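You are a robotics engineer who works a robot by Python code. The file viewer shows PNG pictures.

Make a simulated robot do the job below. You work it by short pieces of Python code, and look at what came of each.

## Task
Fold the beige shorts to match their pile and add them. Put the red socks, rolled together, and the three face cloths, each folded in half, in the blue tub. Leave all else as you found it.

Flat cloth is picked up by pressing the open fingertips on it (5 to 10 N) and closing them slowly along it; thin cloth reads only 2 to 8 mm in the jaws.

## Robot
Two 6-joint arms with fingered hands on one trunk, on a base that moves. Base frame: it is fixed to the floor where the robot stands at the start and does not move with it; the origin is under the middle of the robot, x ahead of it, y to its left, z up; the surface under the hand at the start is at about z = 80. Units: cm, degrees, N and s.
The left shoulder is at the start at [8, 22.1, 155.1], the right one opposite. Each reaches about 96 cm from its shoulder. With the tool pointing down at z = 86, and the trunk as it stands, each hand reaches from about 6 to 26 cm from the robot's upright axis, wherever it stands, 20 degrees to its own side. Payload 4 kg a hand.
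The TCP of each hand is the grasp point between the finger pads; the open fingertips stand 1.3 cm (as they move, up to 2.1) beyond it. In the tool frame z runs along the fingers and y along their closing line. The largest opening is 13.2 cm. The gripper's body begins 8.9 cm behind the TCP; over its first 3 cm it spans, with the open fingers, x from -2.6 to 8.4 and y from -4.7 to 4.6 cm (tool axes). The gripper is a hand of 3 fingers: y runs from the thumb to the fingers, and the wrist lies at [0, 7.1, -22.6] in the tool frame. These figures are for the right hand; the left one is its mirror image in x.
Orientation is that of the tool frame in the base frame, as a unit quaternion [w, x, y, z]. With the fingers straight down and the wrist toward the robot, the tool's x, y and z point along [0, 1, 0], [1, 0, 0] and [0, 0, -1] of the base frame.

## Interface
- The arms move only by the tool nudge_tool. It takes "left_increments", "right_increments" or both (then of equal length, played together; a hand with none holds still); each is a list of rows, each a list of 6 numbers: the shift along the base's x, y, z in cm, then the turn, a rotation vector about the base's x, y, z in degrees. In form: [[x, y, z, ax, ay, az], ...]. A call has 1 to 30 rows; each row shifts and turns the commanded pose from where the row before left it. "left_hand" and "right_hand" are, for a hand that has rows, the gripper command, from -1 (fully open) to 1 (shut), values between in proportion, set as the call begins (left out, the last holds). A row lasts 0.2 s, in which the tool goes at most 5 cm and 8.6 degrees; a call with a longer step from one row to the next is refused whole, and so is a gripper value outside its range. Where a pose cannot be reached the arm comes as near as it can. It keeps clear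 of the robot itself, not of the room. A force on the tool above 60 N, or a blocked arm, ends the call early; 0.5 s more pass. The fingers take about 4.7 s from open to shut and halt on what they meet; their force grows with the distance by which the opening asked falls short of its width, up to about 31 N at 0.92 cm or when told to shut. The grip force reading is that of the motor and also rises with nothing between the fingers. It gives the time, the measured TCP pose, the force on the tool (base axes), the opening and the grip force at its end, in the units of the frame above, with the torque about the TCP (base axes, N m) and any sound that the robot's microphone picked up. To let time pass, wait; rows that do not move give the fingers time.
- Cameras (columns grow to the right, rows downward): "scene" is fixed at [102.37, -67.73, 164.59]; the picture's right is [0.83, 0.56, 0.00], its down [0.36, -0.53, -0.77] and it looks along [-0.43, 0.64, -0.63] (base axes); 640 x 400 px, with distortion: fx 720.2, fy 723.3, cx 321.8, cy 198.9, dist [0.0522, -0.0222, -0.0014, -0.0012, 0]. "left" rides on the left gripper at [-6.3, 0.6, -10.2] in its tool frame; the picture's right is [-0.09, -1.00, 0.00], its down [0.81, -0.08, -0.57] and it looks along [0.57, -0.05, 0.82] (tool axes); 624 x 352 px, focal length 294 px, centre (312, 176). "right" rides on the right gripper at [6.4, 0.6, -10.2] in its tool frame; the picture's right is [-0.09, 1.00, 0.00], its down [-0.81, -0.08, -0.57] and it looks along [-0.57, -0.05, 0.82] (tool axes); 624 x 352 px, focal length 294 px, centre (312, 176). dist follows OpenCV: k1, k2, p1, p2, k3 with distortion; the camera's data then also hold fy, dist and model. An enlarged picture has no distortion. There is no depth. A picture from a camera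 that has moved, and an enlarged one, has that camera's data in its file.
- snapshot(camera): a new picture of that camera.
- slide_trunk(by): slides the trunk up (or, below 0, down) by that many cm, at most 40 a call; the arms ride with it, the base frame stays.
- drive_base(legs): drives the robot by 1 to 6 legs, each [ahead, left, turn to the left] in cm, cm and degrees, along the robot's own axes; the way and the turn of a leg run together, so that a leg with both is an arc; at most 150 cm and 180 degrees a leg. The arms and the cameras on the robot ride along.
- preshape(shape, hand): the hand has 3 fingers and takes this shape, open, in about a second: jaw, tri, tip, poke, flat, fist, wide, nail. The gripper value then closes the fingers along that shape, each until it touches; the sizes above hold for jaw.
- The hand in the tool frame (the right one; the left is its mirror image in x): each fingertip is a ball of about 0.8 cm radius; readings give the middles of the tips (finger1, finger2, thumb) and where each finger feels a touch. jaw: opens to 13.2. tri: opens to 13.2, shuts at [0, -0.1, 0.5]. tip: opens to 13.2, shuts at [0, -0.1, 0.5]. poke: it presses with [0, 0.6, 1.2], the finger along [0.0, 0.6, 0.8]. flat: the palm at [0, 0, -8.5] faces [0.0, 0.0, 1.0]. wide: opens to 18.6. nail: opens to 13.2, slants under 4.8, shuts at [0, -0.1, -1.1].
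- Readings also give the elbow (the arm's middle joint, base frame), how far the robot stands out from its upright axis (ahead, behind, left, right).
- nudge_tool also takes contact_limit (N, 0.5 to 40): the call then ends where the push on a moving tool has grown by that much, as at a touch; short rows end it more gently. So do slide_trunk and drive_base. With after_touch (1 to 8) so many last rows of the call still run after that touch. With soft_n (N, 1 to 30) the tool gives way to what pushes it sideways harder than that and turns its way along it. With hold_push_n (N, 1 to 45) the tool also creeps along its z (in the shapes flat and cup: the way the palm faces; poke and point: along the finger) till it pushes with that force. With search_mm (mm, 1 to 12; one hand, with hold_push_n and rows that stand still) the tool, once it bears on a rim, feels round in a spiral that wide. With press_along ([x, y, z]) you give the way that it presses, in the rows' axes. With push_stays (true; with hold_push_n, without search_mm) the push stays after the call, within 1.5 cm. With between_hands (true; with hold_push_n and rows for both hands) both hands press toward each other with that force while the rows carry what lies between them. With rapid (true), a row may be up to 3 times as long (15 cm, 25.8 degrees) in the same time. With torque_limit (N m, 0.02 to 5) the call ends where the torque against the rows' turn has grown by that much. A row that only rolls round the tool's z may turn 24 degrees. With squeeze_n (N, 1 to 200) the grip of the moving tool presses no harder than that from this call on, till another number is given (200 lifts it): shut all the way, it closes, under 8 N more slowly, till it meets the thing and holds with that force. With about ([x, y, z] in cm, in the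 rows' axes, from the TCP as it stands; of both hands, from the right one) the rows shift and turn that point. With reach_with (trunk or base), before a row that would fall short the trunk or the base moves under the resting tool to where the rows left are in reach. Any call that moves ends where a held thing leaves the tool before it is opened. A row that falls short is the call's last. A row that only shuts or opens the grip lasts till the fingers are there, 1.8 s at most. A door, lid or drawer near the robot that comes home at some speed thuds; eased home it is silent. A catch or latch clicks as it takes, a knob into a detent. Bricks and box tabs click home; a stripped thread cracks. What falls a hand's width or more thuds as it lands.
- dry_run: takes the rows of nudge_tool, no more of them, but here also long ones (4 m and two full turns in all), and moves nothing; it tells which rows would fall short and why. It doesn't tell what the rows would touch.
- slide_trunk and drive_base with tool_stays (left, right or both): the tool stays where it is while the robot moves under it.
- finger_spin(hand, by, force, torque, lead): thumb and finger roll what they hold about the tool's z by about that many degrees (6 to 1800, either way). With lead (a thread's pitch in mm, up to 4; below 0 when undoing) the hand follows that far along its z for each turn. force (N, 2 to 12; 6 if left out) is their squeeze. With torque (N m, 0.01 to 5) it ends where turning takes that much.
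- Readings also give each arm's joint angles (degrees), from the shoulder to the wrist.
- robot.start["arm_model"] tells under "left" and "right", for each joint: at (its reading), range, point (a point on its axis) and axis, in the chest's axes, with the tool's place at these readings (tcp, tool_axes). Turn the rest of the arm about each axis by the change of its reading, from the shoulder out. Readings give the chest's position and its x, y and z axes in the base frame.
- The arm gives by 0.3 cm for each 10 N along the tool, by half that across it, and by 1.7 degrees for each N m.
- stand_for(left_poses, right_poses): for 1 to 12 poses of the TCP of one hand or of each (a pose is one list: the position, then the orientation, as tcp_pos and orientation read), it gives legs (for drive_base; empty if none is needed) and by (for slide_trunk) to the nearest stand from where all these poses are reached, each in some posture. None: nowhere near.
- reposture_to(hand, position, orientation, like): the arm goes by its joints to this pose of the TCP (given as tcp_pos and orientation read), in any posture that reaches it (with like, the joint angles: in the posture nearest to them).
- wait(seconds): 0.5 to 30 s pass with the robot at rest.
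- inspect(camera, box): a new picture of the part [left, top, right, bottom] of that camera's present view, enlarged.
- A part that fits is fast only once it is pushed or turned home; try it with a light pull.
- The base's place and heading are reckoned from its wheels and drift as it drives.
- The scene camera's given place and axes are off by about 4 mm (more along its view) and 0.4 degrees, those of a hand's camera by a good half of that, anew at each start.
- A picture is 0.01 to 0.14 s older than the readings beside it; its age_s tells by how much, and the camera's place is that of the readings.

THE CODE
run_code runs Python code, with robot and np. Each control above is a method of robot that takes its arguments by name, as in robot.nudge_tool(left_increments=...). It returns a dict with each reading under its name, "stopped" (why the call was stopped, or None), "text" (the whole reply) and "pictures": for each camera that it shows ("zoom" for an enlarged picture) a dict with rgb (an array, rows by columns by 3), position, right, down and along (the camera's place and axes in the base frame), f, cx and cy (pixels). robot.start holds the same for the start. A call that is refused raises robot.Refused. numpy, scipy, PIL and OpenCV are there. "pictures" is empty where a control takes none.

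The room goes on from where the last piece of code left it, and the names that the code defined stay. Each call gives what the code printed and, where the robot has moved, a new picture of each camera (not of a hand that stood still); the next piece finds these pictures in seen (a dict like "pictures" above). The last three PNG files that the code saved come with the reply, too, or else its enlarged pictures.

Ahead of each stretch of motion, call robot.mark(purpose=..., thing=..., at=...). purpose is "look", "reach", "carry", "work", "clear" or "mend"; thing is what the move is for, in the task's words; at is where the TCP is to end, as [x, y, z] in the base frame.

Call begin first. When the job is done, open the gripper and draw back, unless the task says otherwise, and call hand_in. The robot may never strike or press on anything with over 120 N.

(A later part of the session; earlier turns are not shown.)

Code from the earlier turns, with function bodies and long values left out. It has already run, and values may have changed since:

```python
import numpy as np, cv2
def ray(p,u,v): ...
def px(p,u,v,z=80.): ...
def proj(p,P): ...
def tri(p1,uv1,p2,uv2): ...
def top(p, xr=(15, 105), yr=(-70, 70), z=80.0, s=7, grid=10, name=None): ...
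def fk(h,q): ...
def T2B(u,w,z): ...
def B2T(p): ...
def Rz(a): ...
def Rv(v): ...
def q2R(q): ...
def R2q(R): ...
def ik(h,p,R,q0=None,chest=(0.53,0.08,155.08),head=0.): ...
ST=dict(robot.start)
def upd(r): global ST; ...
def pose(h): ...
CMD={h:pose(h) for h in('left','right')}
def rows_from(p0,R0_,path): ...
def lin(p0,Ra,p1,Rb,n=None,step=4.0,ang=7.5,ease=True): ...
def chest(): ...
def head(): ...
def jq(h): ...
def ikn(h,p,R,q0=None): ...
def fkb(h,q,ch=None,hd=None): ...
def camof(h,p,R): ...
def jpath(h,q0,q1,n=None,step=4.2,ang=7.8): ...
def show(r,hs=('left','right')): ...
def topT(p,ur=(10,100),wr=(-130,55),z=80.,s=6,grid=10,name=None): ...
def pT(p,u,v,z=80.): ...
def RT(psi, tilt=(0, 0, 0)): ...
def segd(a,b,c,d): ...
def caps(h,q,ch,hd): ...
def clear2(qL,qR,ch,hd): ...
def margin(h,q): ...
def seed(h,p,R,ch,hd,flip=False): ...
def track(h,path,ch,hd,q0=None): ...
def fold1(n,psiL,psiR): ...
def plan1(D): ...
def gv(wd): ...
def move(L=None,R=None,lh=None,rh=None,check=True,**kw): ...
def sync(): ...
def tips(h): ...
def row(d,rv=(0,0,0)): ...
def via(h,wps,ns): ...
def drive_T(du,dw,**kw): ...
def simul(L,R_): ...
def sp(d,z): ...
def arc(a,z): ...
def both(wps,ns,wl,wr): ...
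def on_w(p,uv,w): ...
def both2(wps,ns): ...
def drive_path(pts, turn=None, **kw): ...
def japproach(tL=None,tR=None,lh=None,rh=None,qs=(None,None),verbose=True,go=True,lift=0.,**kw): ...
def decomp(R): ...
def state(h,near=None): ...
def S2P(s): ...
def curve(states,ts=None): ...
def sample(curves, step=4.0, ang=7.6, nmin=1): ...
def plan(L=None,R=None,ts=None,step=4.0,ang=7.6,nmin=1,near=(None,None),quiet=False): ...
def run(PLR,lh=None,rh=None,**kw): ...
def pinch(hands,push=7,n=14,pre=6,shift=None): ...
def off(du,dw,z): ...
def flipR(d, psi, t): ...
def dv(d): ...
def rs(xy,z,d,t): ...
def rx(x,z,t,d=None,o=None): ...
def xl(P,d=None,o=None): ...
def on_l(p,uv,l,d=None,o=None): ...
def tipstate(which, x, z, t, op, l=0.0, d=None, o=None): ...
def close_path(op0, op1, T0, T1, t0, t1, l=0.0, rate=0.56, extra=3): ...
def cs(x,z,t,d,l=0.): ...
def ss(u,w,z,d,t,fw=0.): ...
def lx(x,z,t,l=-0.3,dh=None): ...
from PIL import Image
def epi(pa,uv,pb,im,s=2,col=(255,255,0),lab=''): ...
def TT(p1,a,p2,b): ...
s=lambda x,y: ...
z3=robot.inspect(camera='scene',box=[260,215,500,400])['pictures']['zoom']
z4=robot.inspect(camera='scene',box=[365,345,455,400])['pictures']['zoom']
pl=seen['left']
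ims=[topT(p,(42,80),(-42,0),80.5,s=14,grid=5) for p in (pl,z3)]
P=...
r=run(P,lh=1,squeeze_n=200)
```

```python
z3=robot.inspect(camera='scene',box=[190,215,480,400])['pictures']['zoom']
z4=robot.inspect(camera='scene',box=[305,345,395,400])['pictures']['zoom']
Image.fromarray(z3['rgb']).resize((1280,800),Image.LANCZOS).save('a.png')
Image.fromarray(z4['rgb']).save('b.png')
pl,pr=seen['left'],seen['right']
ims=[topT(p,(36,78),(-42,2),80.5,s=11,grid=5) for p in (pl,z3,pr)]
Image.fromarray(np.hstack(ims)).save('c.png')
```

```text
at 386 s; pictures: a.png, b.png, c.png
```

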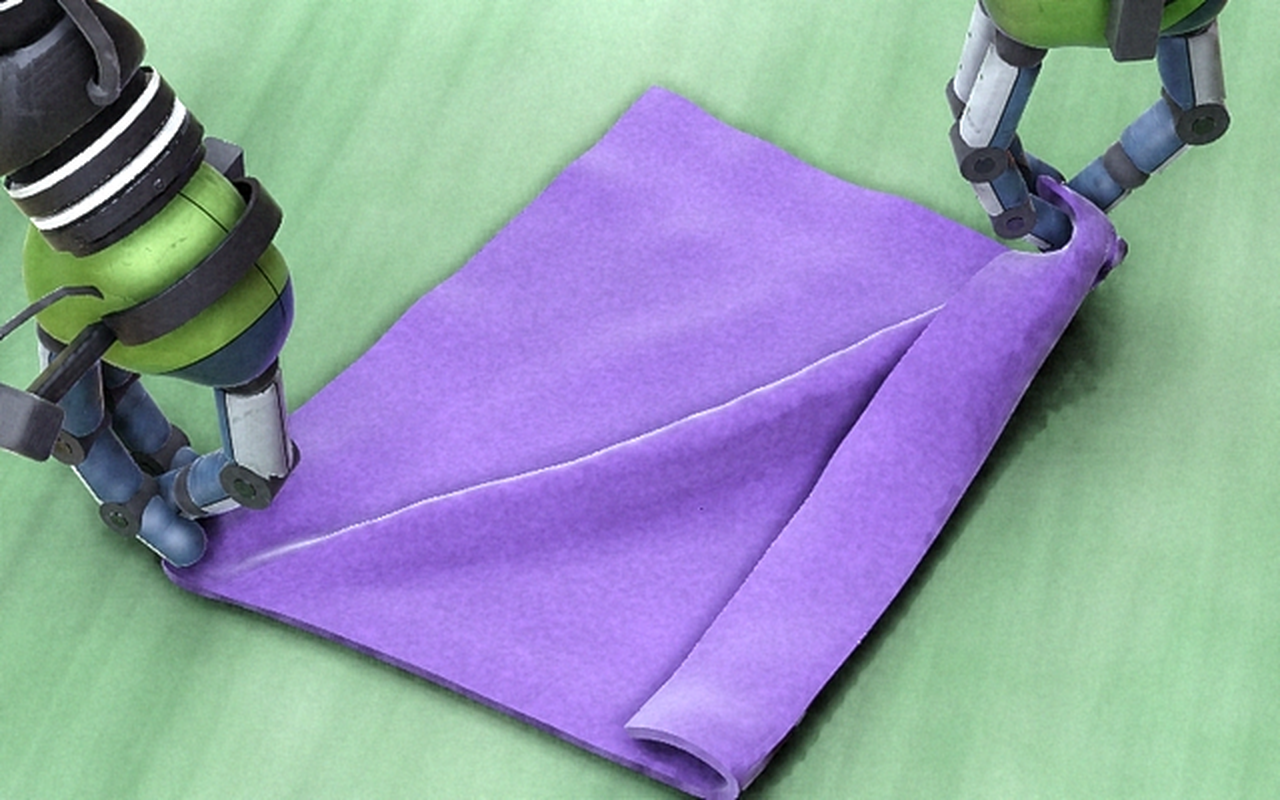

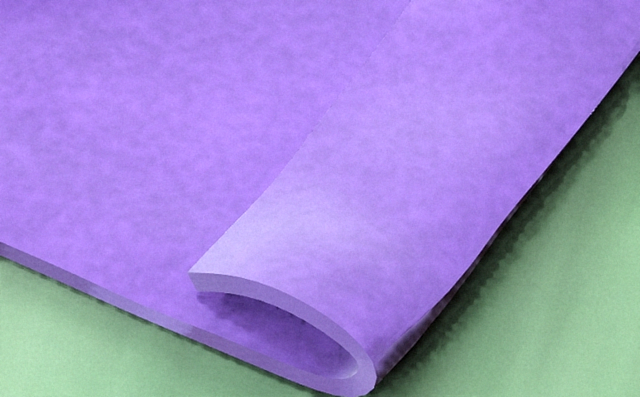

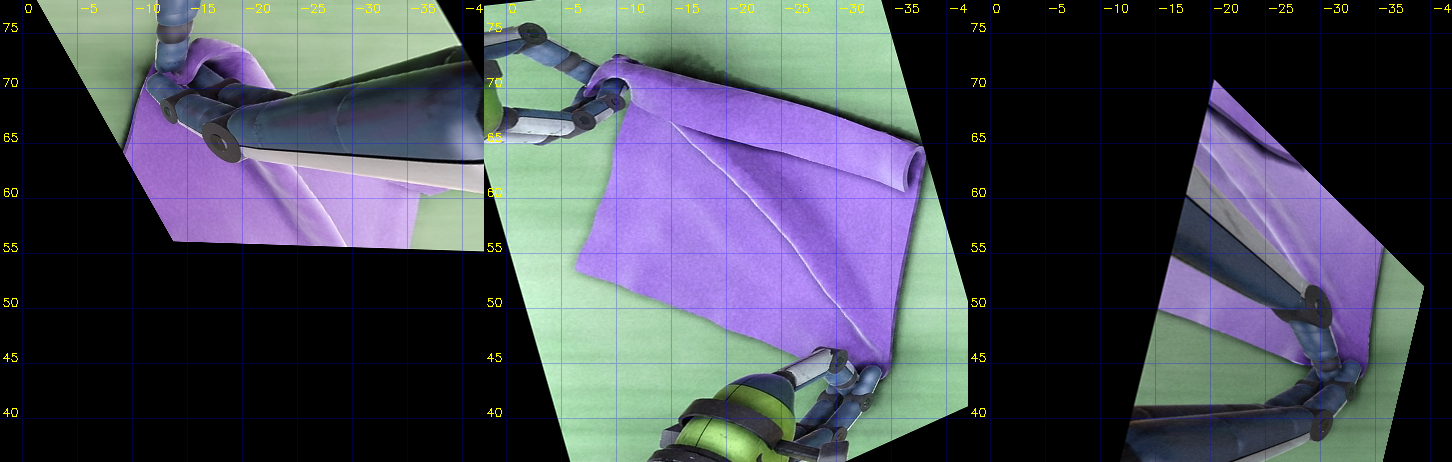

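```python
robot.mark(purpose='reach',thing='purple face cloth',at=T2B(63,-35,86).tolist())
P=plan(R=[(43.7,-31.7,81.9,172)],nmin=6,quiet=True)
r=run(P,rh=gv(4.6))
P=plan(R=[(44,-32,85.5,171),(53,-33.5,88,166),(62.5,-35,86,162)],step=2.6)
r=run(P);show(r)
```

```text
right rows 10 err 0.0 at 5 margin 41 end [-37.0, 24.0, 0.0, 59.0, -36.0, -62.0, -115.0] elbow zmin 112 wrist zmin 107 maxdq 7.0
clr [4, 3, 3, 3, 3, 4, 4, 4, 5, 5] 5
t 391.5 stopped: None
  left T [ 70.51 -11.73  84.97] B [70.68, 10.63, 84.97] F [0.0, 0.0, -0.2] w 0.33 g 31.2 q [5.9, 19.9, 0.0, 64.0, -16.8, -46.9, -153.7]
  right T [ 62.42 -35.06  85.64] B [70.2, -14.06, 85.64] F [-0.6, 0.1, 0.3] w 4.62 g 0.0 q [-36.8, 23.3, 0.0, 59.9, -35.9, -62.7, -114.5]
  base [18.49, -37.42, 17.1] chest [18.81, -37.23, 149.14]
at 391 s; pictures: scene, right
```

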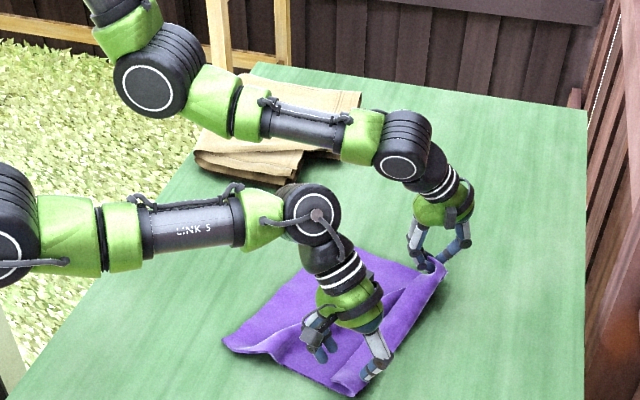

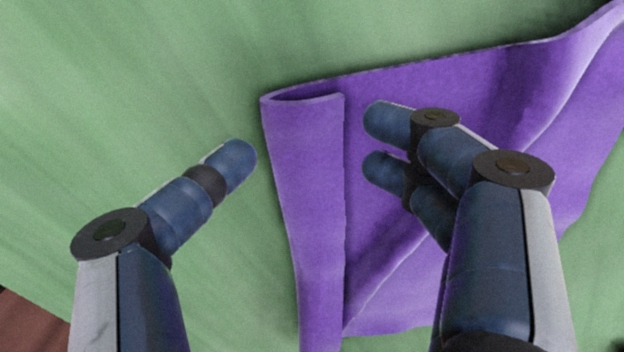

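```python
pr,psn=seen['right'],seen['scene']
zr=robot.inspect(camera='right',box=[220,60,420,200])['pictures']['zoom']
z4=robot.inspect(camera='scene',box=[305,345,395,400])['pictures']['zoom']
Image.fromarray(zr['rgb']).save('a.png');Image.fromarray(z4['rgb']).save('b.png')
for z in (80.8,81.2,81.6): print(z,'R',pT(pr,343,93,z),'fold',pT(pr,261,99,z),'edge pts',pT(pr,344,140,z),pT(pr,345,200,z),'foldpts',pT(pr,270,150,z))
print([B2T(t).round(2).tolist() for t in tips('right')])
```

```text
80.8 R [ 60.5 -35.4  80.8] fold [ 64.6 -36.9  80.8] edge pts [ 61.4 -32.8  80.8] [ 62.9 -28.6  80.8] foldpts [ 65.6 -34.   80.8]
81.2 R [ 60.5 -35.6  81.2] fold [ 64.5 -37.   81.2] edge pts [ 61.4 -33.   81.2] [ 62.9 -28.9  81.2] foldpts [ 65.5 -34.1  81.2]
81.6 R [ 60.5 -35.7  81.6] fold [ 64.4 -37.1  81.6] edge pts [ 61.4 -33.2  81.6] [ 62.8 -29.2  81.6] foldpts [ 65.3 -34.3  81.6]
[[59.0, -35.23, 85.25], [59.85, -32.9, 85.16], [65.28, -36.04, 85.21]]
at 391 s; pictures: a.png, b.png
```

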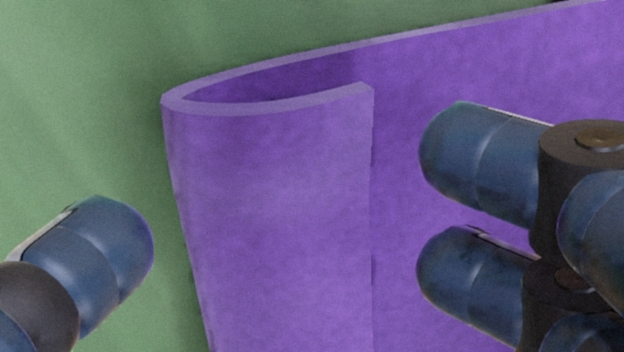

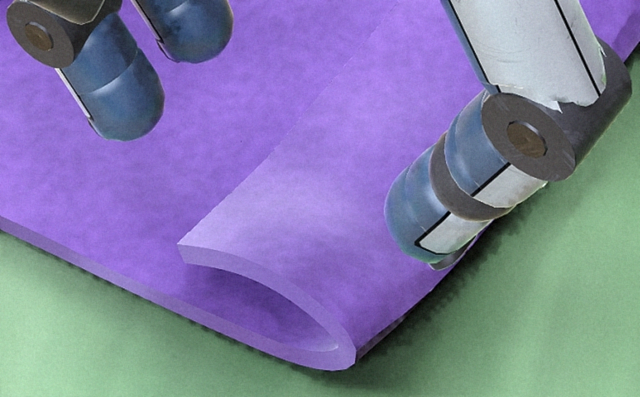

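```python
robot.mark(purpose='mend',thing='purple face cloth',at=T2B(67,-35.6,82).tolist())
P=plan(R=[(63.0,-34.2,83.2,160),(63.1,-34.2,81.97,160)],step=1.0,quiet=True)
P2=[(T2B(63.1+0.94*k,-34.2-0.34*k,81.97),RT(160)) for k in np.arange(0.6,4.3,0.6)]
print(type(P[1][0]),len(P[1][0]))
r=move(None,P[1]+[P[1][-1]]+P2);show(r,('right',))
```

```text
<class 'tuple'> 2
t 395.0 stopped: None
  right T [ 67.14 -35.6   81.97] B [74.86, -13.11, 81.97] F [-0.1, -0.3, -0.1] w 4.62 g 0.1 q [-33.6, 36.0, 0.0, 32.0, -42.2, -49.6, -104.2]
  base [18.49, -37.42, 17.1] chest [18.84, -37.21, 149.14]
at 395 s; pictures: scene, right
```

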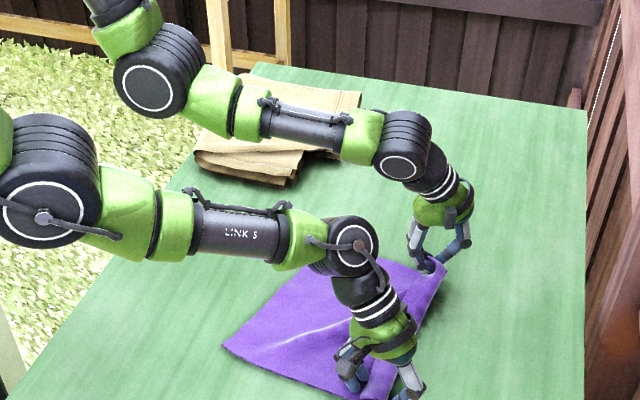

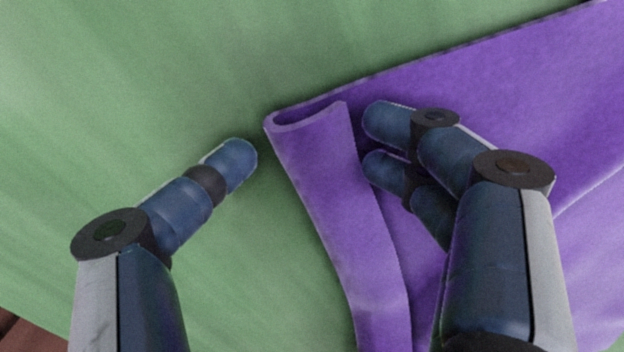

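```python
pr,psn=seen['right'],seen['scene']
zr=robot.inspect(camera='right',box=[220,70,440,210])['pictures']['zoom']
Image.fromarray(zr['rgb']).resize((1248,704),Image.LANCZOS).save('a.png')
for z in (81.2,): print(z,'R',pT(pr,345,101,z),'fold',pT(pr,264,124,z),'edge pts',pT(pr,360,160,z),pT(pr,395,250,z))
print('C',pT(psn,221,343,80.5))
P=plan(R=[(69.6,-36.5,81.97,160)],step=0.6)
```

```text
81.2 R [ 65.1 -37.1  81.2] fold [ 68.5 -37.6  81.2] edge pts [ 65.5 -34.3  81.2] [ 65.8 -27.9  81.2]
C [ 43.  -33.9  80.5]
right rows 5 err 0.47 at 4 margin 10 end [-31.0, 46.0, 0.0, 12.0, -49.0, -41.0, -96.0] elbow zmin 123 wrist zmin 105 maxdq 8.0
clr [7, 7, 7, 8, 8] 8
at 395 s; pictures: a.png
```

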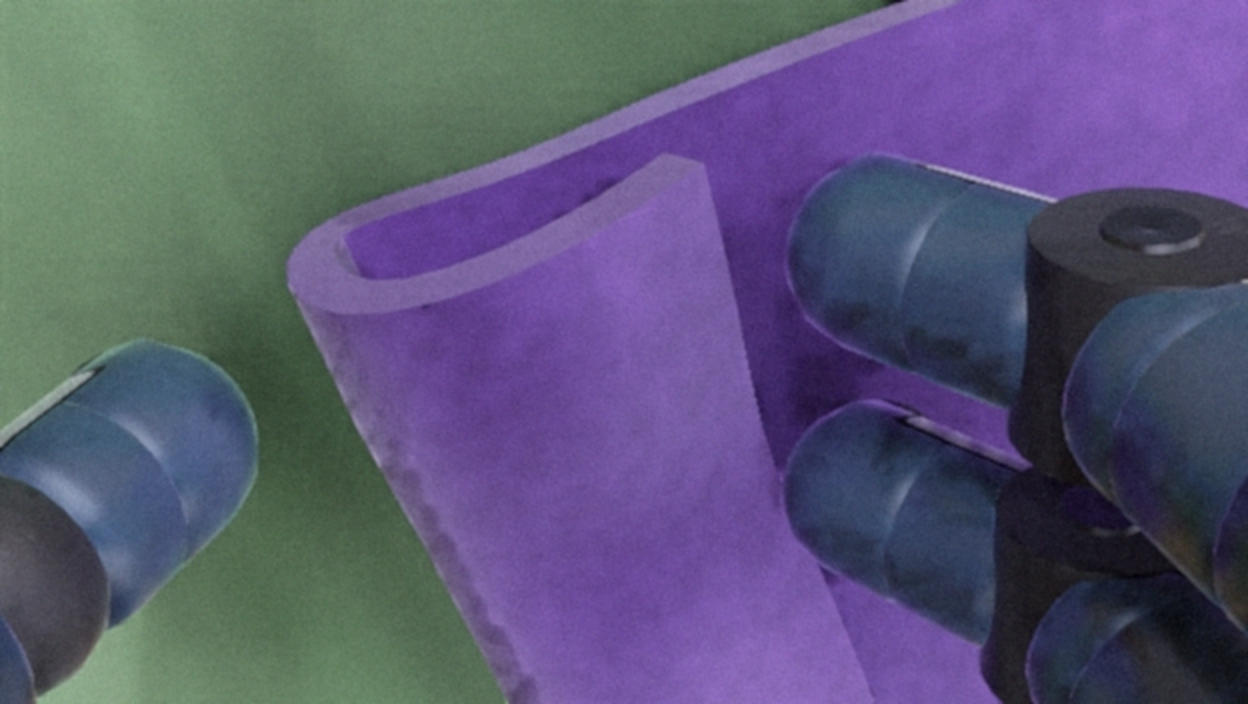

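```python
robot.mark(purpose='mend',thing='purple face cloth',at=T2B(70,-36.2,82).tolist())
r=upd(robot.slide_trunk(by=-6,tool_stays='both'));sync();show(r)
P=plan(R=[(70.2,-36.3,81.97,166)],step=0.6)
r=run(P);show(r,('right',))
```

```text
t 396.5 stopped: None
  left T [ 70.5  -11.72  85.01] B [70.67, 10.64, 85.01] F [0.2, 0.4, 0.3] w 0.33 g 31.1 q [5.9, 18.5, 0.0, 76.3, -14.5, -57.3, -157.4]
  right T [ 66.99 -35.66  82.09] B [74.73, -13.21, 82.09] F [0.4, 0.1, 0.1] w 4.62 g 0.0 q [-33.6, 29.3, 0.0, 54.5, -35.4, -62.0, -116.2]
  base [18.49, -37.42, 17.1] chest [18.82, -37.23, 143.11]
right rows 6 err 0.0 at 2 margin 43 end [-31.0, 35.0, 0.0, 45.0, -34.0, -54.0, -122.0] elbow zmin 113 wrist zmin 105 maxdq 3.0
clr [7, 7, 7, 8, 8, 8] 8
t 398.1 stopped: None
  right T [ 70.27 -36.25  81.94] B [78.03, -12.76, 81.94] F [-0.5, -0.2, -0.1] w 4.62 g 0.0 q [-31.0, 33.8, 0.0, 46.6, -33.9, -54.3, -121.8]
  base [18.49, -37.42, 17.1] chest [18.84, -37.22, 143.12]
at 398 s; pictures: scene, right
```

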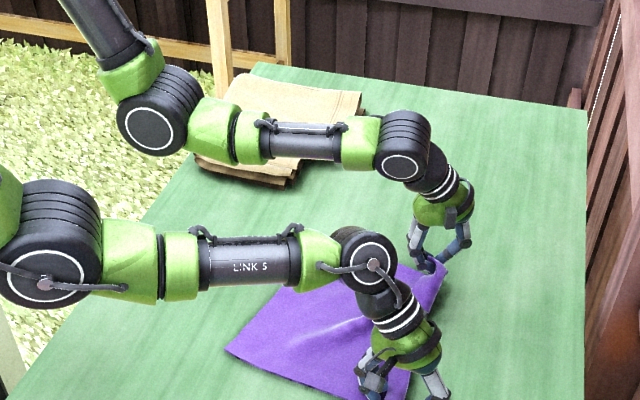

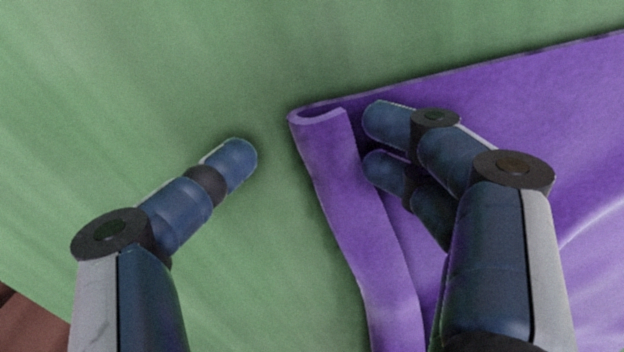

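```python
robot.mark(purpose='reach',thing='purple face cloth',at=T2B(70.6,-35.8,81.7).tolist())
P=plan(R=[(70.7,-35.7,81.75,168)],nmin=10,quiet=True)
r=run(P,rh=1);show(r,('right',));print(ST['right_fingertips'])
P=plan(R=[(70.3,-36,86,168)],step=1.2,quiet=True)
r=run(P);show(r,('right',));print(ST['right_fingertips'])
```

```text
t 400.7 stopped: None
  right T [ 70.69 -35.71  81.74] B [78.27, -12.12, 81.74] F [-0.2, -0.1, 2.0] w 0.0 g 31.0 q [-30.9, 35.5, 0.0, 43.5, -33.0, -52.1, -123.2]
  base [18.49, -37.42, 17.1] chest [18.84, -37.23, 143.12]
[[1.2, 0.42, 0.52], [-1.1, 0.38, 0.46], [0.01, -0.86, 0.33]]
t 402.3 stopped: None
  right T [ 70.2  -35.98  85.98] B [77.88, -12.53, 85.98] F [0.2, 0.1, 0.1] w 0.0 g 31.1 q [-31.0, 31.5, 0.0, 57.5, -29.8, -60.3, -129.1]
  base [18.48, -37.42, 17.1] chest [18.82, -37.23, 143.12]
[[1.17, 0.32, 0.53], [-1.1, 0.38, 0.46], [0.01, -0.86, 0.33]]
at 402 s; pictures: scene, right
```

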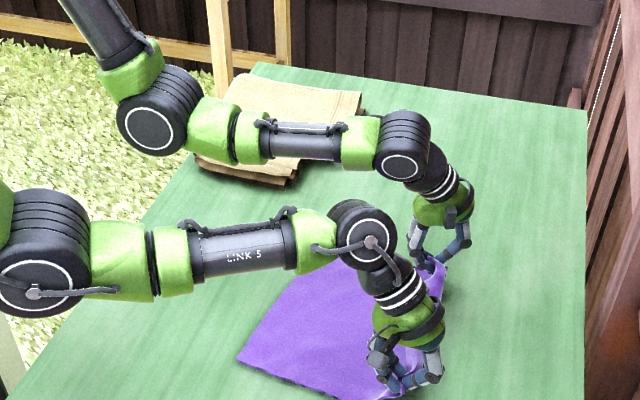

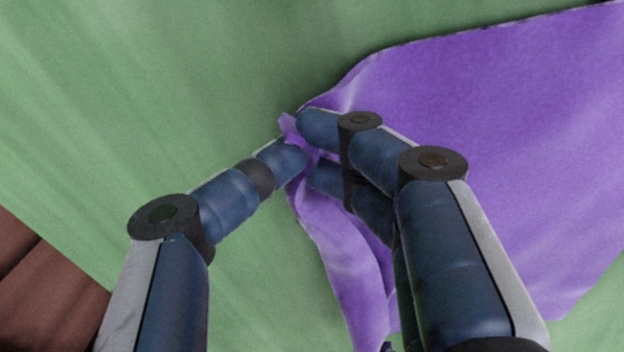

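```python
P=plan(L=[(66,-16,96,-158),(64,-28,110,-162),(65,-39.4,119.5,-166)],R=[(66,-40.3,96,168),(64,-52.3,110,164),(65,-63.7,119.5,158)],step=3.5)
print(B2T(chest()))
```

```text
left rows 14 err 0.0 at 7 margin 5 end [-26.0, 38.0, 0.0, 106.0, -26.0, -110.0, -157.0] elbow zmin 108 wrist zmin 110 maxdq 7.0
right rows 14 err 0.0 at 13 margin 3 end [-4.0, 34.0, 0.0, 115.0, -17.0, -112.0, -167.0] elbow zmin 110 wrist zmin 111 maxdq 9.0
clr [8, 8, 8, 8, 8, 8, 8, 8, 8, 8, 8, 8, 8, 8] 8
[  6.39418094 -41.22353394 143.12      ]
at 402 s; pictures: none, as the robot has not moved
```

```python
P=plan(L=[(66,-16,96,-158),(65,-28,110,-162),(68,-39.4,119.3,-166)],R=[(66,-40.3,96,168),(65,-52.3,110,163),(68,-63.7,119.3,156)],step=2.8)
robot.mark(purpose='carry',thing='purple face cloth',at=T2B(68,-119,119.3).tolist())
r=run(P);show(r)
```

```text
left rows 17 err 0.0 at 8 margin 8 end [-24.0, 41.0, 0.0, 100.0, -25.0, -107.0, -156.0] elbow zmin 108 wrist zmin 110 maxdq 6.0
right rows 17 err 0.0 at 12 margin 7 end [-4.0, 37.0, 0.0, 109.0, -18.0, -108.0, -164.0] elbow zmin 110 wrist zmin 111 maxdq 7.0
clr [8, 8, 8, 8, 8, 8, 8, 8, 8, 8, 8, 8, 8, 8, 8, 8, 8] 8
t 407.1 stopped: None
  left T [ 67.98 -39.37 119.31] B [76.82, -16.44, 119.31] F [-0.3, 0.2, -1.0] w 0.35 g 31.2 q [-24.5, 40.8, 0.0, 101.7, -25.2, -107.3, -156.4]
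  right T [ 68.11 -63.67 119.24] B [84.45, -39.51, 119.24] F [-0.2, 0.0, -0.2] w 0.0 g 31.1 q [-4.0, 37.1, 0.0, 109.7, -18.2, -109.0, -164.7]
  base [18.49, -37.42, 17.1] chest [18.93, -37.39, 143.12]
at 407 s; pictures: scene, right, left
```

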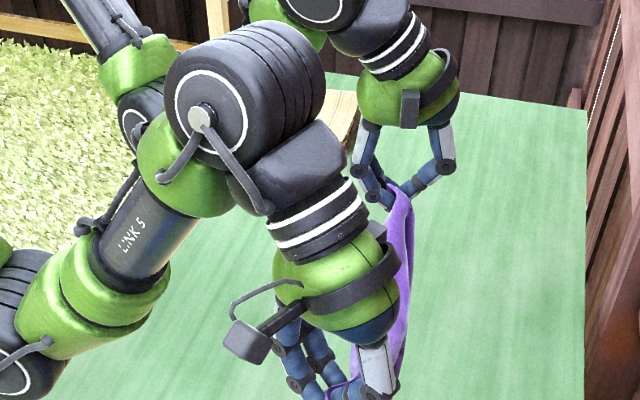

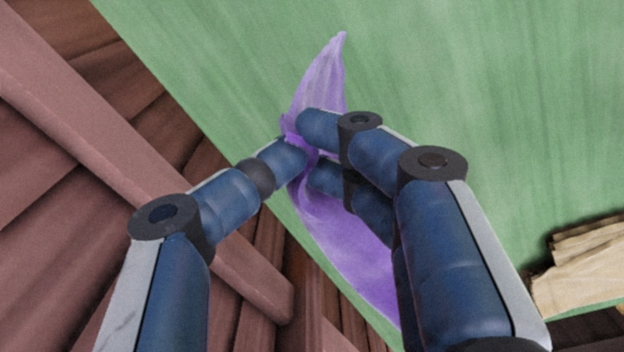

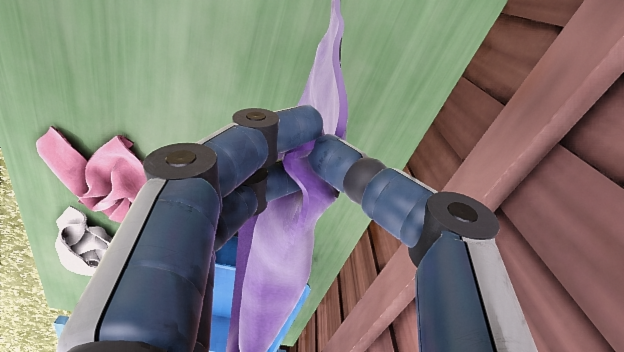

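```python
pl,pr=seen['left'],seen['right']
for z in (91,93): print(pT(pr,345,32,z),pT(pl,336,-6,z))
r=drive_T(0,-55.5);show(r);print(B2T(chest()))
```

```text
[ 64.5 -62.1  91. ] [ 69.3 -34.6  91. ]
[ 64.6 -62.4  93. ] [ 69.1 -34.5  93. ]
t 412.8 stopped: None
  left T [ 68.56 -93.02 119.31] B [93.95, -67.28, 119.31] F [0.1, 0.8, 0.4] w 0.35 g 30.7 q [-24.5, 40.8, 0.0, 101.7, -25.2, -107.3, -156.3]
  right T [  68.97 -117.33  119.22] B [101.85, -90.27, 119.22] F [-0.3, 0.3, -0.1] w 0.0 g 30.4 q [-3.9, 37.1, 0.0, 109.7, -18.2, -109.0, -164.7]
  base [35.53, -89.19, 18.0] chest [36.3, -88.9, 143.12]
[  7.05174074 -95.76624119 143.12      ]
at 413 s; pictures: scene, right, left
```

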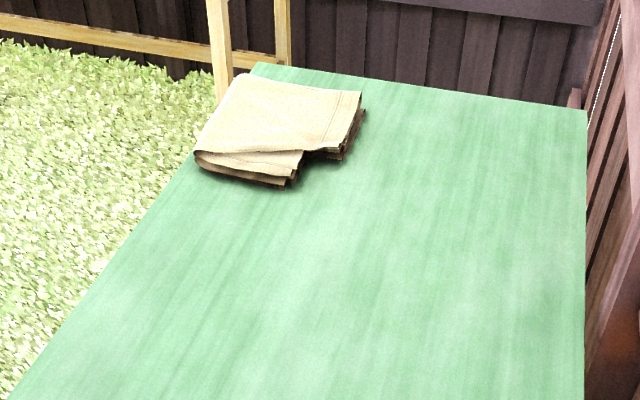

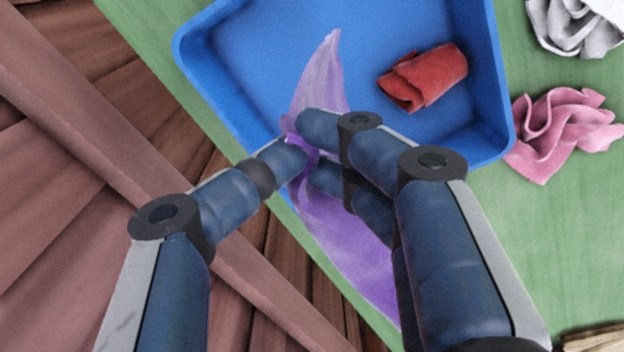

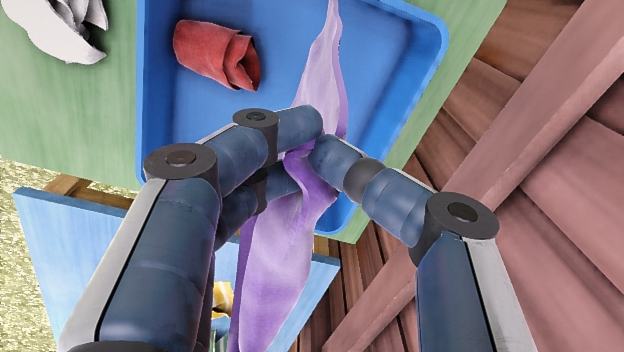

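```python
pl,pr=seen['left'],seen['right']
PL_tub,PR_tub=pl,pr
ims=[topT(p,(40,92),(-134,-80),89.5,s=10,grid=5) for p in (pl,pr)]
Image.fromarray(np.hstack(ims)).save('a.png')
ims=[topT(p,(20,92),(-134,-62),80.5,s=8,grid=5) for p in (pl,pr)]
Image.fromarray(np.hstack(ims)).save('b.png')
for z in (91,93): print(pT(pr,339,28,z),pT(pl,335,-6,z))
```

```text
[  65.8 -116.4   91. ] [ 69.7 -88.2  91. ]
[  65.8 -116.8   93. ] [ 69.5 -88.1  93. ]
at 413 s; pictures: a.png, b.png
```

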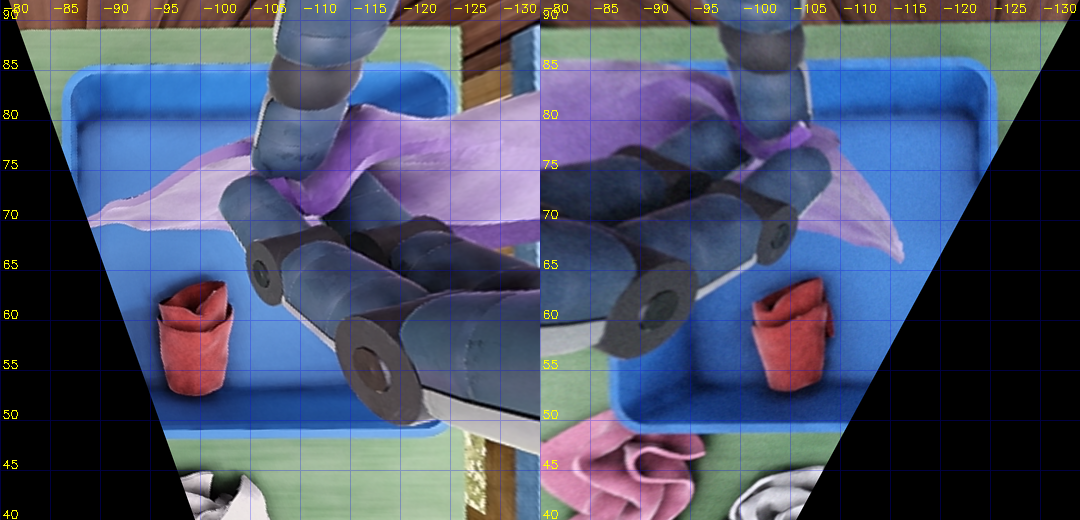

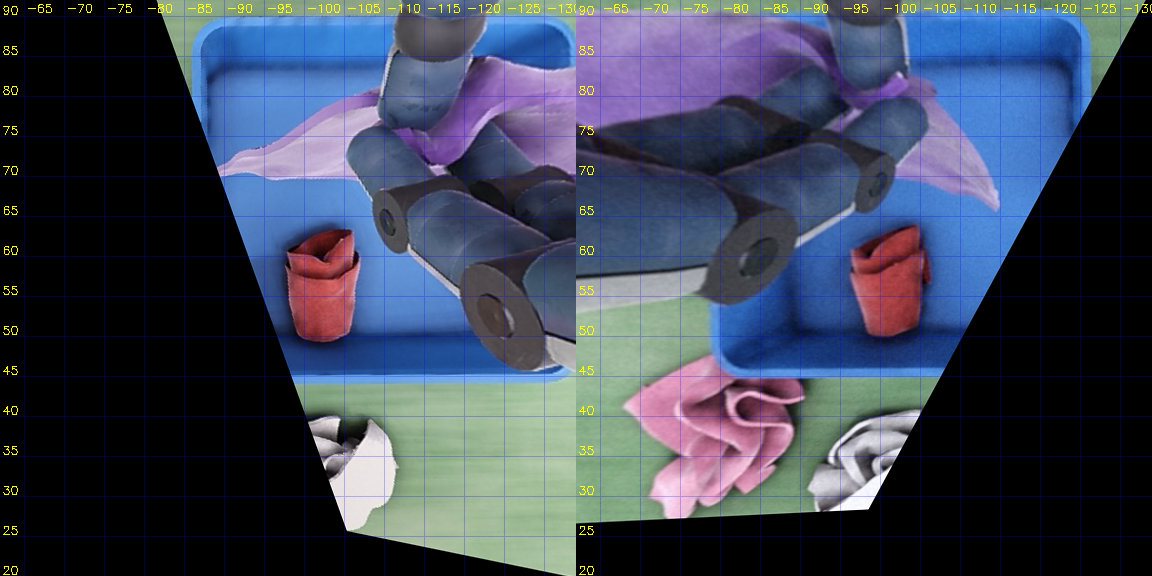

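```python
wl,wr=-95.6,-119.9
P=plan(L=[(65.8,wl,113,-167),(66.3,wl,108,-167),(71,wl,105.3,-167),(77,wl+.3,101.5,-167),(80,wl+.5,95.5,-167)],
       R=[(68,wr,113,157),(68,wr,108,157),(72,wr,105.3,157),(77.3,wr+.3,101.5,157),(80,wr+.5,95.5,157)],step=1.6)
robot.mark(purpose='work',thing='purple face cloth',at=T2B(80,wr,95.5).tolist())
r=run(P);show(r)
```

```text
left rows 20 err 0.0 at 13 margin 9 end [-21.0, 43.0, 0.0, 52.0, -24.0, -63.0, -141.0] elbow zmin 112 wrist zmin 118 maxdq 4.0
right rows 20 err 0.0 at 14 margin 7 end [-1.0, 35.0, 0.0, 67.0, -17.0, -65.0, -154.0] elbow zmin 111 wrist zmin 118 maxdq 4.0
clr [8, 8, 8, 8, 8, 8, 8, 8, 8, 8, 8, 8, 8, 8, 8, 8, 8, 8, 8, 8] 8
t 417.8 stopped: None
  left T [ 79.99 -95.    95.42] B [105.43, -65.63, 95.42] F [0.0, 0.9, -0.1] w 0.35 g 31.7 q [-21.6, 42.3, 0.0, 54.5, -23.8, -63.9, -141.1]
  right T [  79.99 -119.3    95.49] B [112.94, -88.74, 95.49] F [0.2, 0.0, 0.4] w 0.0 g 31.5 q [-1.1, 34.5, 0.0, 68.5, -16.9, -66.4, -154.0]
  base [35.53, -89.19, 18.0] chest [36.31, -88.79, 143.12]
at 418 s; pictures: scene, right, left
```

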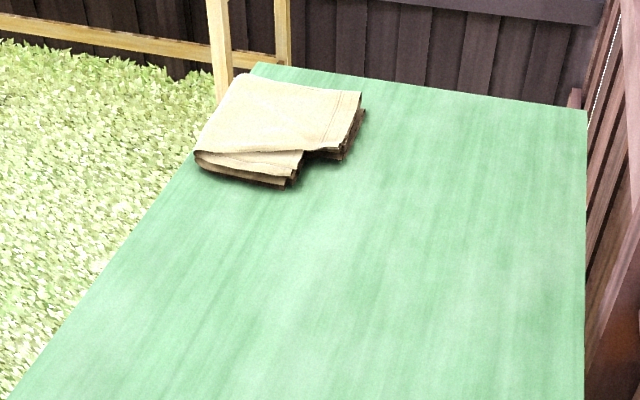

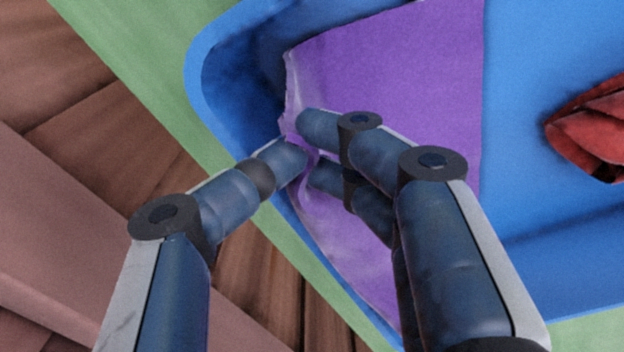

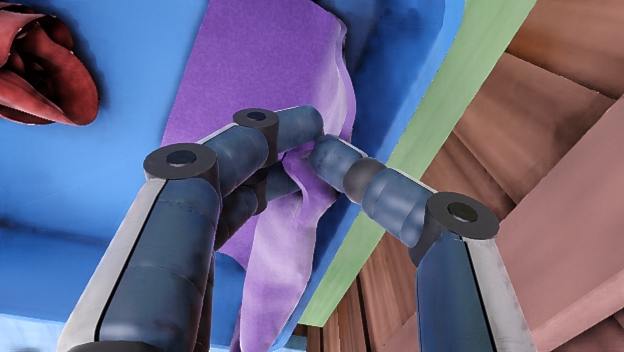

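```python
pl,pr=seen['left'],seen['right']
ims=[topT(p,(55,92),(-130,-82),80.8,s=12,grid=5) for p in (pl,pr)]
Image.fromarray(np.hstack(ims)).save('a.png')
print('L',[pT(pl,*uv,80.8).tolist() for uv in [(210,1),(185,65),(160,143),(307,1),(340,22),(217,250),(245,270)]])
print('R',[pT(pr,*uv,80.8).tolist() for uv in [(484,1),(483,100),(479,195),(420,1),(350,22),(288,50)]])
```

```text
L [[71.6, -93.1, 80.8], [70.2, -98.3, 80.8], [68.5, -106.5, 80.8], [78.3, -90.9, 80.8], [81.0, -91.4, 80.8], [75.7, -120.2, 80.8], [79.8, -123.1, 80.8]]
R [[66.8, -117.3, 80.8], [68.3, -109.5, 80.8], [70.6, -98.7, 80.8], [70.9, -119.5, 80.8], [76.0, -120.7, 80.8], [81.2, -121.2, 80.8]]
at 418 s; pictures: a.png
```

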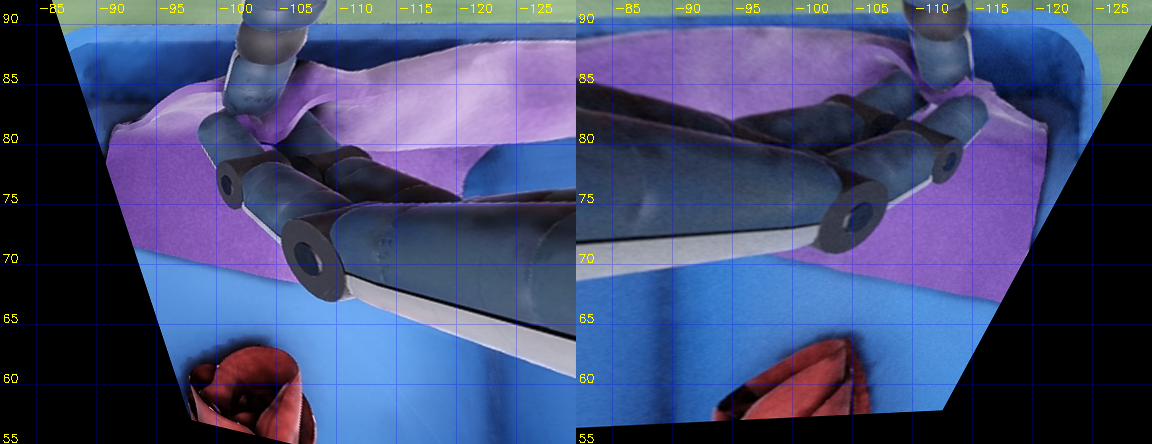

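```python
P=plan(L=[(79,-94.6,90,-168),(76.5,-94,86.3,-170),(74,-93.5,84.5,-172)],
       R=[(77.5,-118.8,90.5,157),(73.5,-118.1,86.8,157),(69.8,-117.5,84.5,157)],step=1.3)
robot.mark(purpose='work',thing='purple face cloth',at=T2B(69.8,-117.5,84.5).tolist())
r=run(P);show(r)
```

```text
left rows 13 err 0.0 at 5 margin 30 end [-22.0, 31.0, 0.0, 55.0, -23.0, -53.0, -142.0] elbow zmin 113 wrist zmin 107 maxdq 4.0
right rows 13 err 0.0 at 7 margin 19 end [-4.0, 16.0, 0.0, 78.0, -20.0, -59.0, -149.0] elbow zmin 108 wrist zmin 107 maxdq 2.0
clr [8, 8, 8, 8, 8, 8, 8, 8, 8, 8, 8, 9, 9] 9
t 421.3 stopped: None
  left T [ 73.96 -93.48  84.54] B [99.23, -66.05, 84.54] F [0.9, 1.2, 0.1] w 0.35 g 30.9 q [-22.1, 30.4, 0.0, 56.9, -23.8, -53.8, -141.6]
  right T [  69.82 -117.45   84.55] B [102.7, -90.12, 84.55] F [0.6, 0.3, 0.2] w 0.0 g 30.9 q [-3.6, 16.2, 0.0, 78.6, -19.8, -59.5, -148.6]
  base [35.53, -89.19, 18.0] chest [36.22, -88.8, 143.12]
at 421 s; pictures: scene, right, left
```

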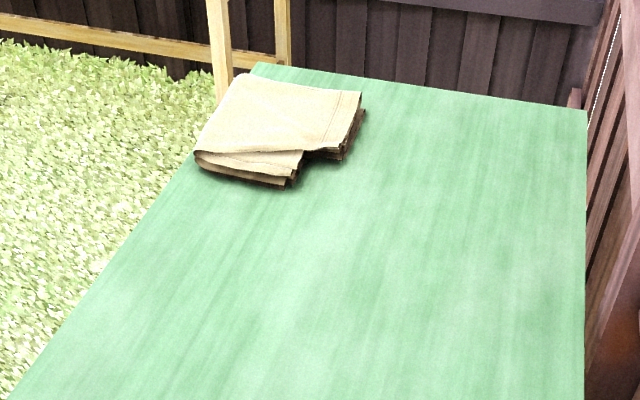

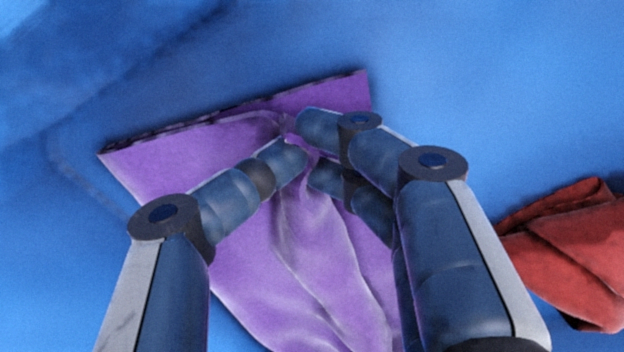

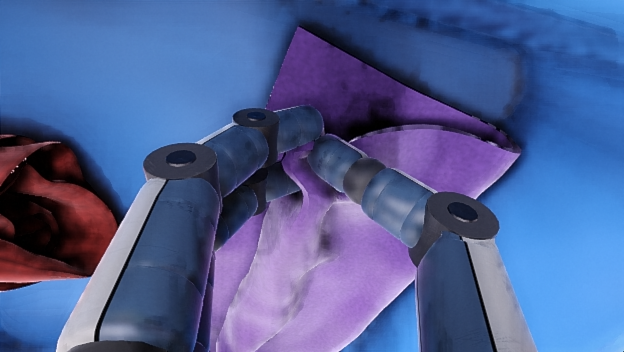

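```python
pl,pr=seen['left'],seen['right']
ims=[topT(p,(58,90),(-128,-84),80.9,s=14,grid=5) for p in (pl,pr)]
Image.fromarray(np.hstack(ims)).save('a.png')
print('L corner',pT(pl,298,26,80.9),'fold',pT(pl,520,150,81.3),'edge',pT(pl,266,107,80.9),'top side edge',[pT(pl,*uv,z).tolist() for uv,z in [((450,127),82),((400,126),82.7),((355,138),83.3)]])
print('R corner',pT(pr,366,69,80.9),'fold',pT(pr,98,153,81.3),'edge',pT(pr,372,110,80.9),'top side edge',[pT(pr,*uv,z).tolist() for uv,z in [((170,135),81.8),((240,116),82.7),((280,116),83.5)]])
zl=robot.inspect(camera='left',box=[240,10,540,200])['pictures']['zoom']
zr=robot.inspect(camera='right',box=[90,50,390,220])['pictures']['zoom']
Image.fromarray(np.hstack([zl['rgb'],zr['rgb']])).save('b.png')
```

```text
L corner [ 72.3 -89.3  80.9] fold [ 84.9 -92.3  81.3] edge [ 71.5 -93.2  80.9] top side edge [[80.2, -91.7, 82.0], [77.6, -91.9, 82.7], [75.7, -92.7, 83.3]]
R corner [  66.4 -118.6   80.9] fold [  80.6 -121.5   81.3] edge [  66.9 -116.6   80.9] top side edge [[76.1, -120.6, 81.8], [72.1, -120.0, 82.7], [70.3, -119.4, 83.5]]
at 421 s; pictures: a.png, b.png
```

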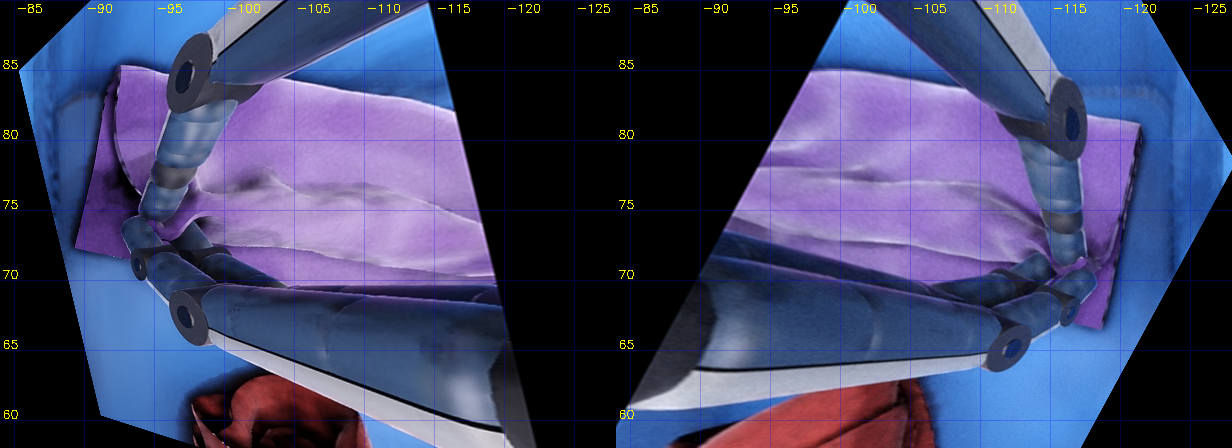

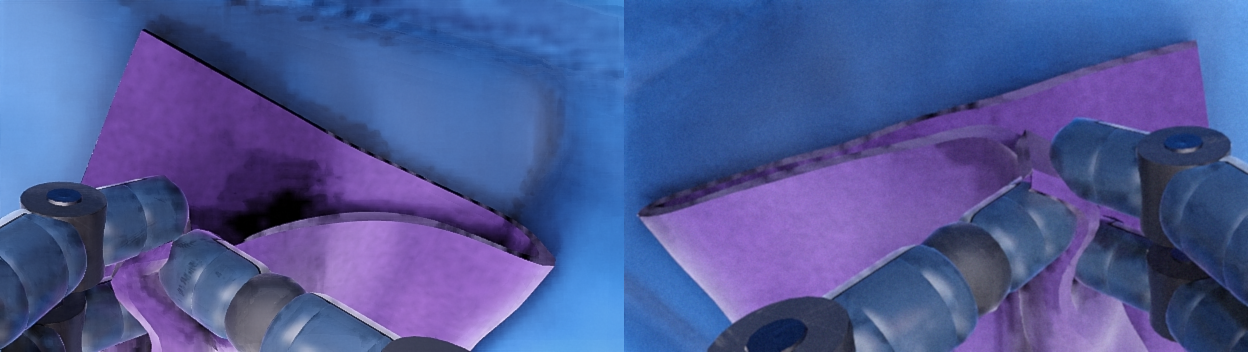

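```python
P=plan(L=[(73.6,-92.2,84.2,-172)],R=[(68.3,-117.3,84.2,157)],step=0.6,quiet=True)
r=run(P)
robot.mark(purpose='clear',thing='purple face cloth',at=T2B(67,-116,98).tolist())
r=move([CMD['left']]*5,[CMD['right']]*5,lh=gv(3.4),rh=gv(3.4))
P=plan(L=[(73.2,-92.5,88,-172),(70,-92,98,-170)],R=[(68,-117.2,88,157),(66,-117,98,157)],step=2.2,quiet=True)
r=run(P);show(r)
```

```text
t 426.1 stopped: None
  left T [ 69.91 -91.98  97.96] B [94.91, -65.88, 97.96] F [0.9, 0.5, 0.0] w 3.55 g 0.0 q [-22.3, 24.3, 0.0, 89.2, -20.6, -78.2, -149.6]
  right T [  65.99 -117.01   98.07] B [98.92, -90.89, 98.07] F [-0.5, -0.1, -0.1] w 3.6 g 0.1 q [-4.3, 14.1, 0.0, 104.6, -17.4, -82.1, -155.6]
  base [35.53, -89.19, 18.0] chest [36.15, -88.81, 143.12]
at 426 s; pictures: scene, right, left
```

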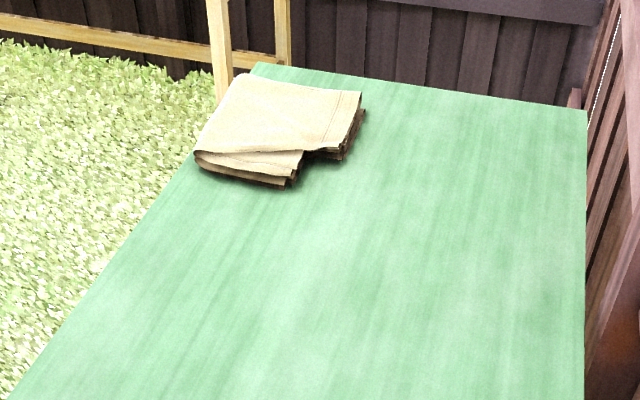

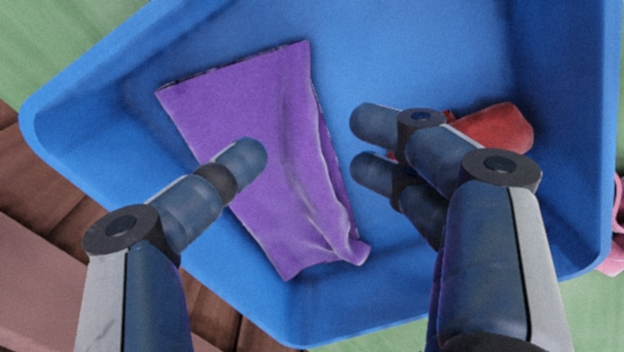

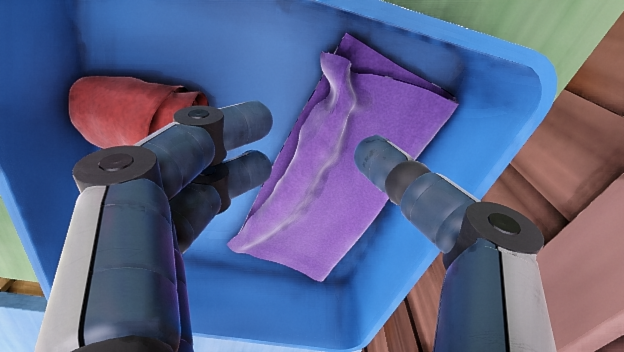

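```python
pl,pr=seen['left'],seen['right']
zl=robot.inspect(camera='left',box=[200,20,480,290])['pictures']['zoom']
zr=robot.inspect(camera='right',box=[140,30,400,290])['pictures']['zoom']
ims=[topT(p,(58,90),(-128,-84),81.2,s=14,grid=5) for p in (zl,zr)]
Image.fromarray(np.hstack(ims)).save('a.png')
zl=robot.inspect(camera='left',box=[280,25,470,135])['pictures']['zoom']
Image.fromarray(zl['rgb']).resize((1248,704),Image.LANCZOS).save('b.png')
Image.fromarray(topT(PR_tub,(22,52),(-110,-62),81.5,s=22,grid=5)).save('c.png')
```

```text
at 426 s; pictures: a.png, b.png, c.png
```

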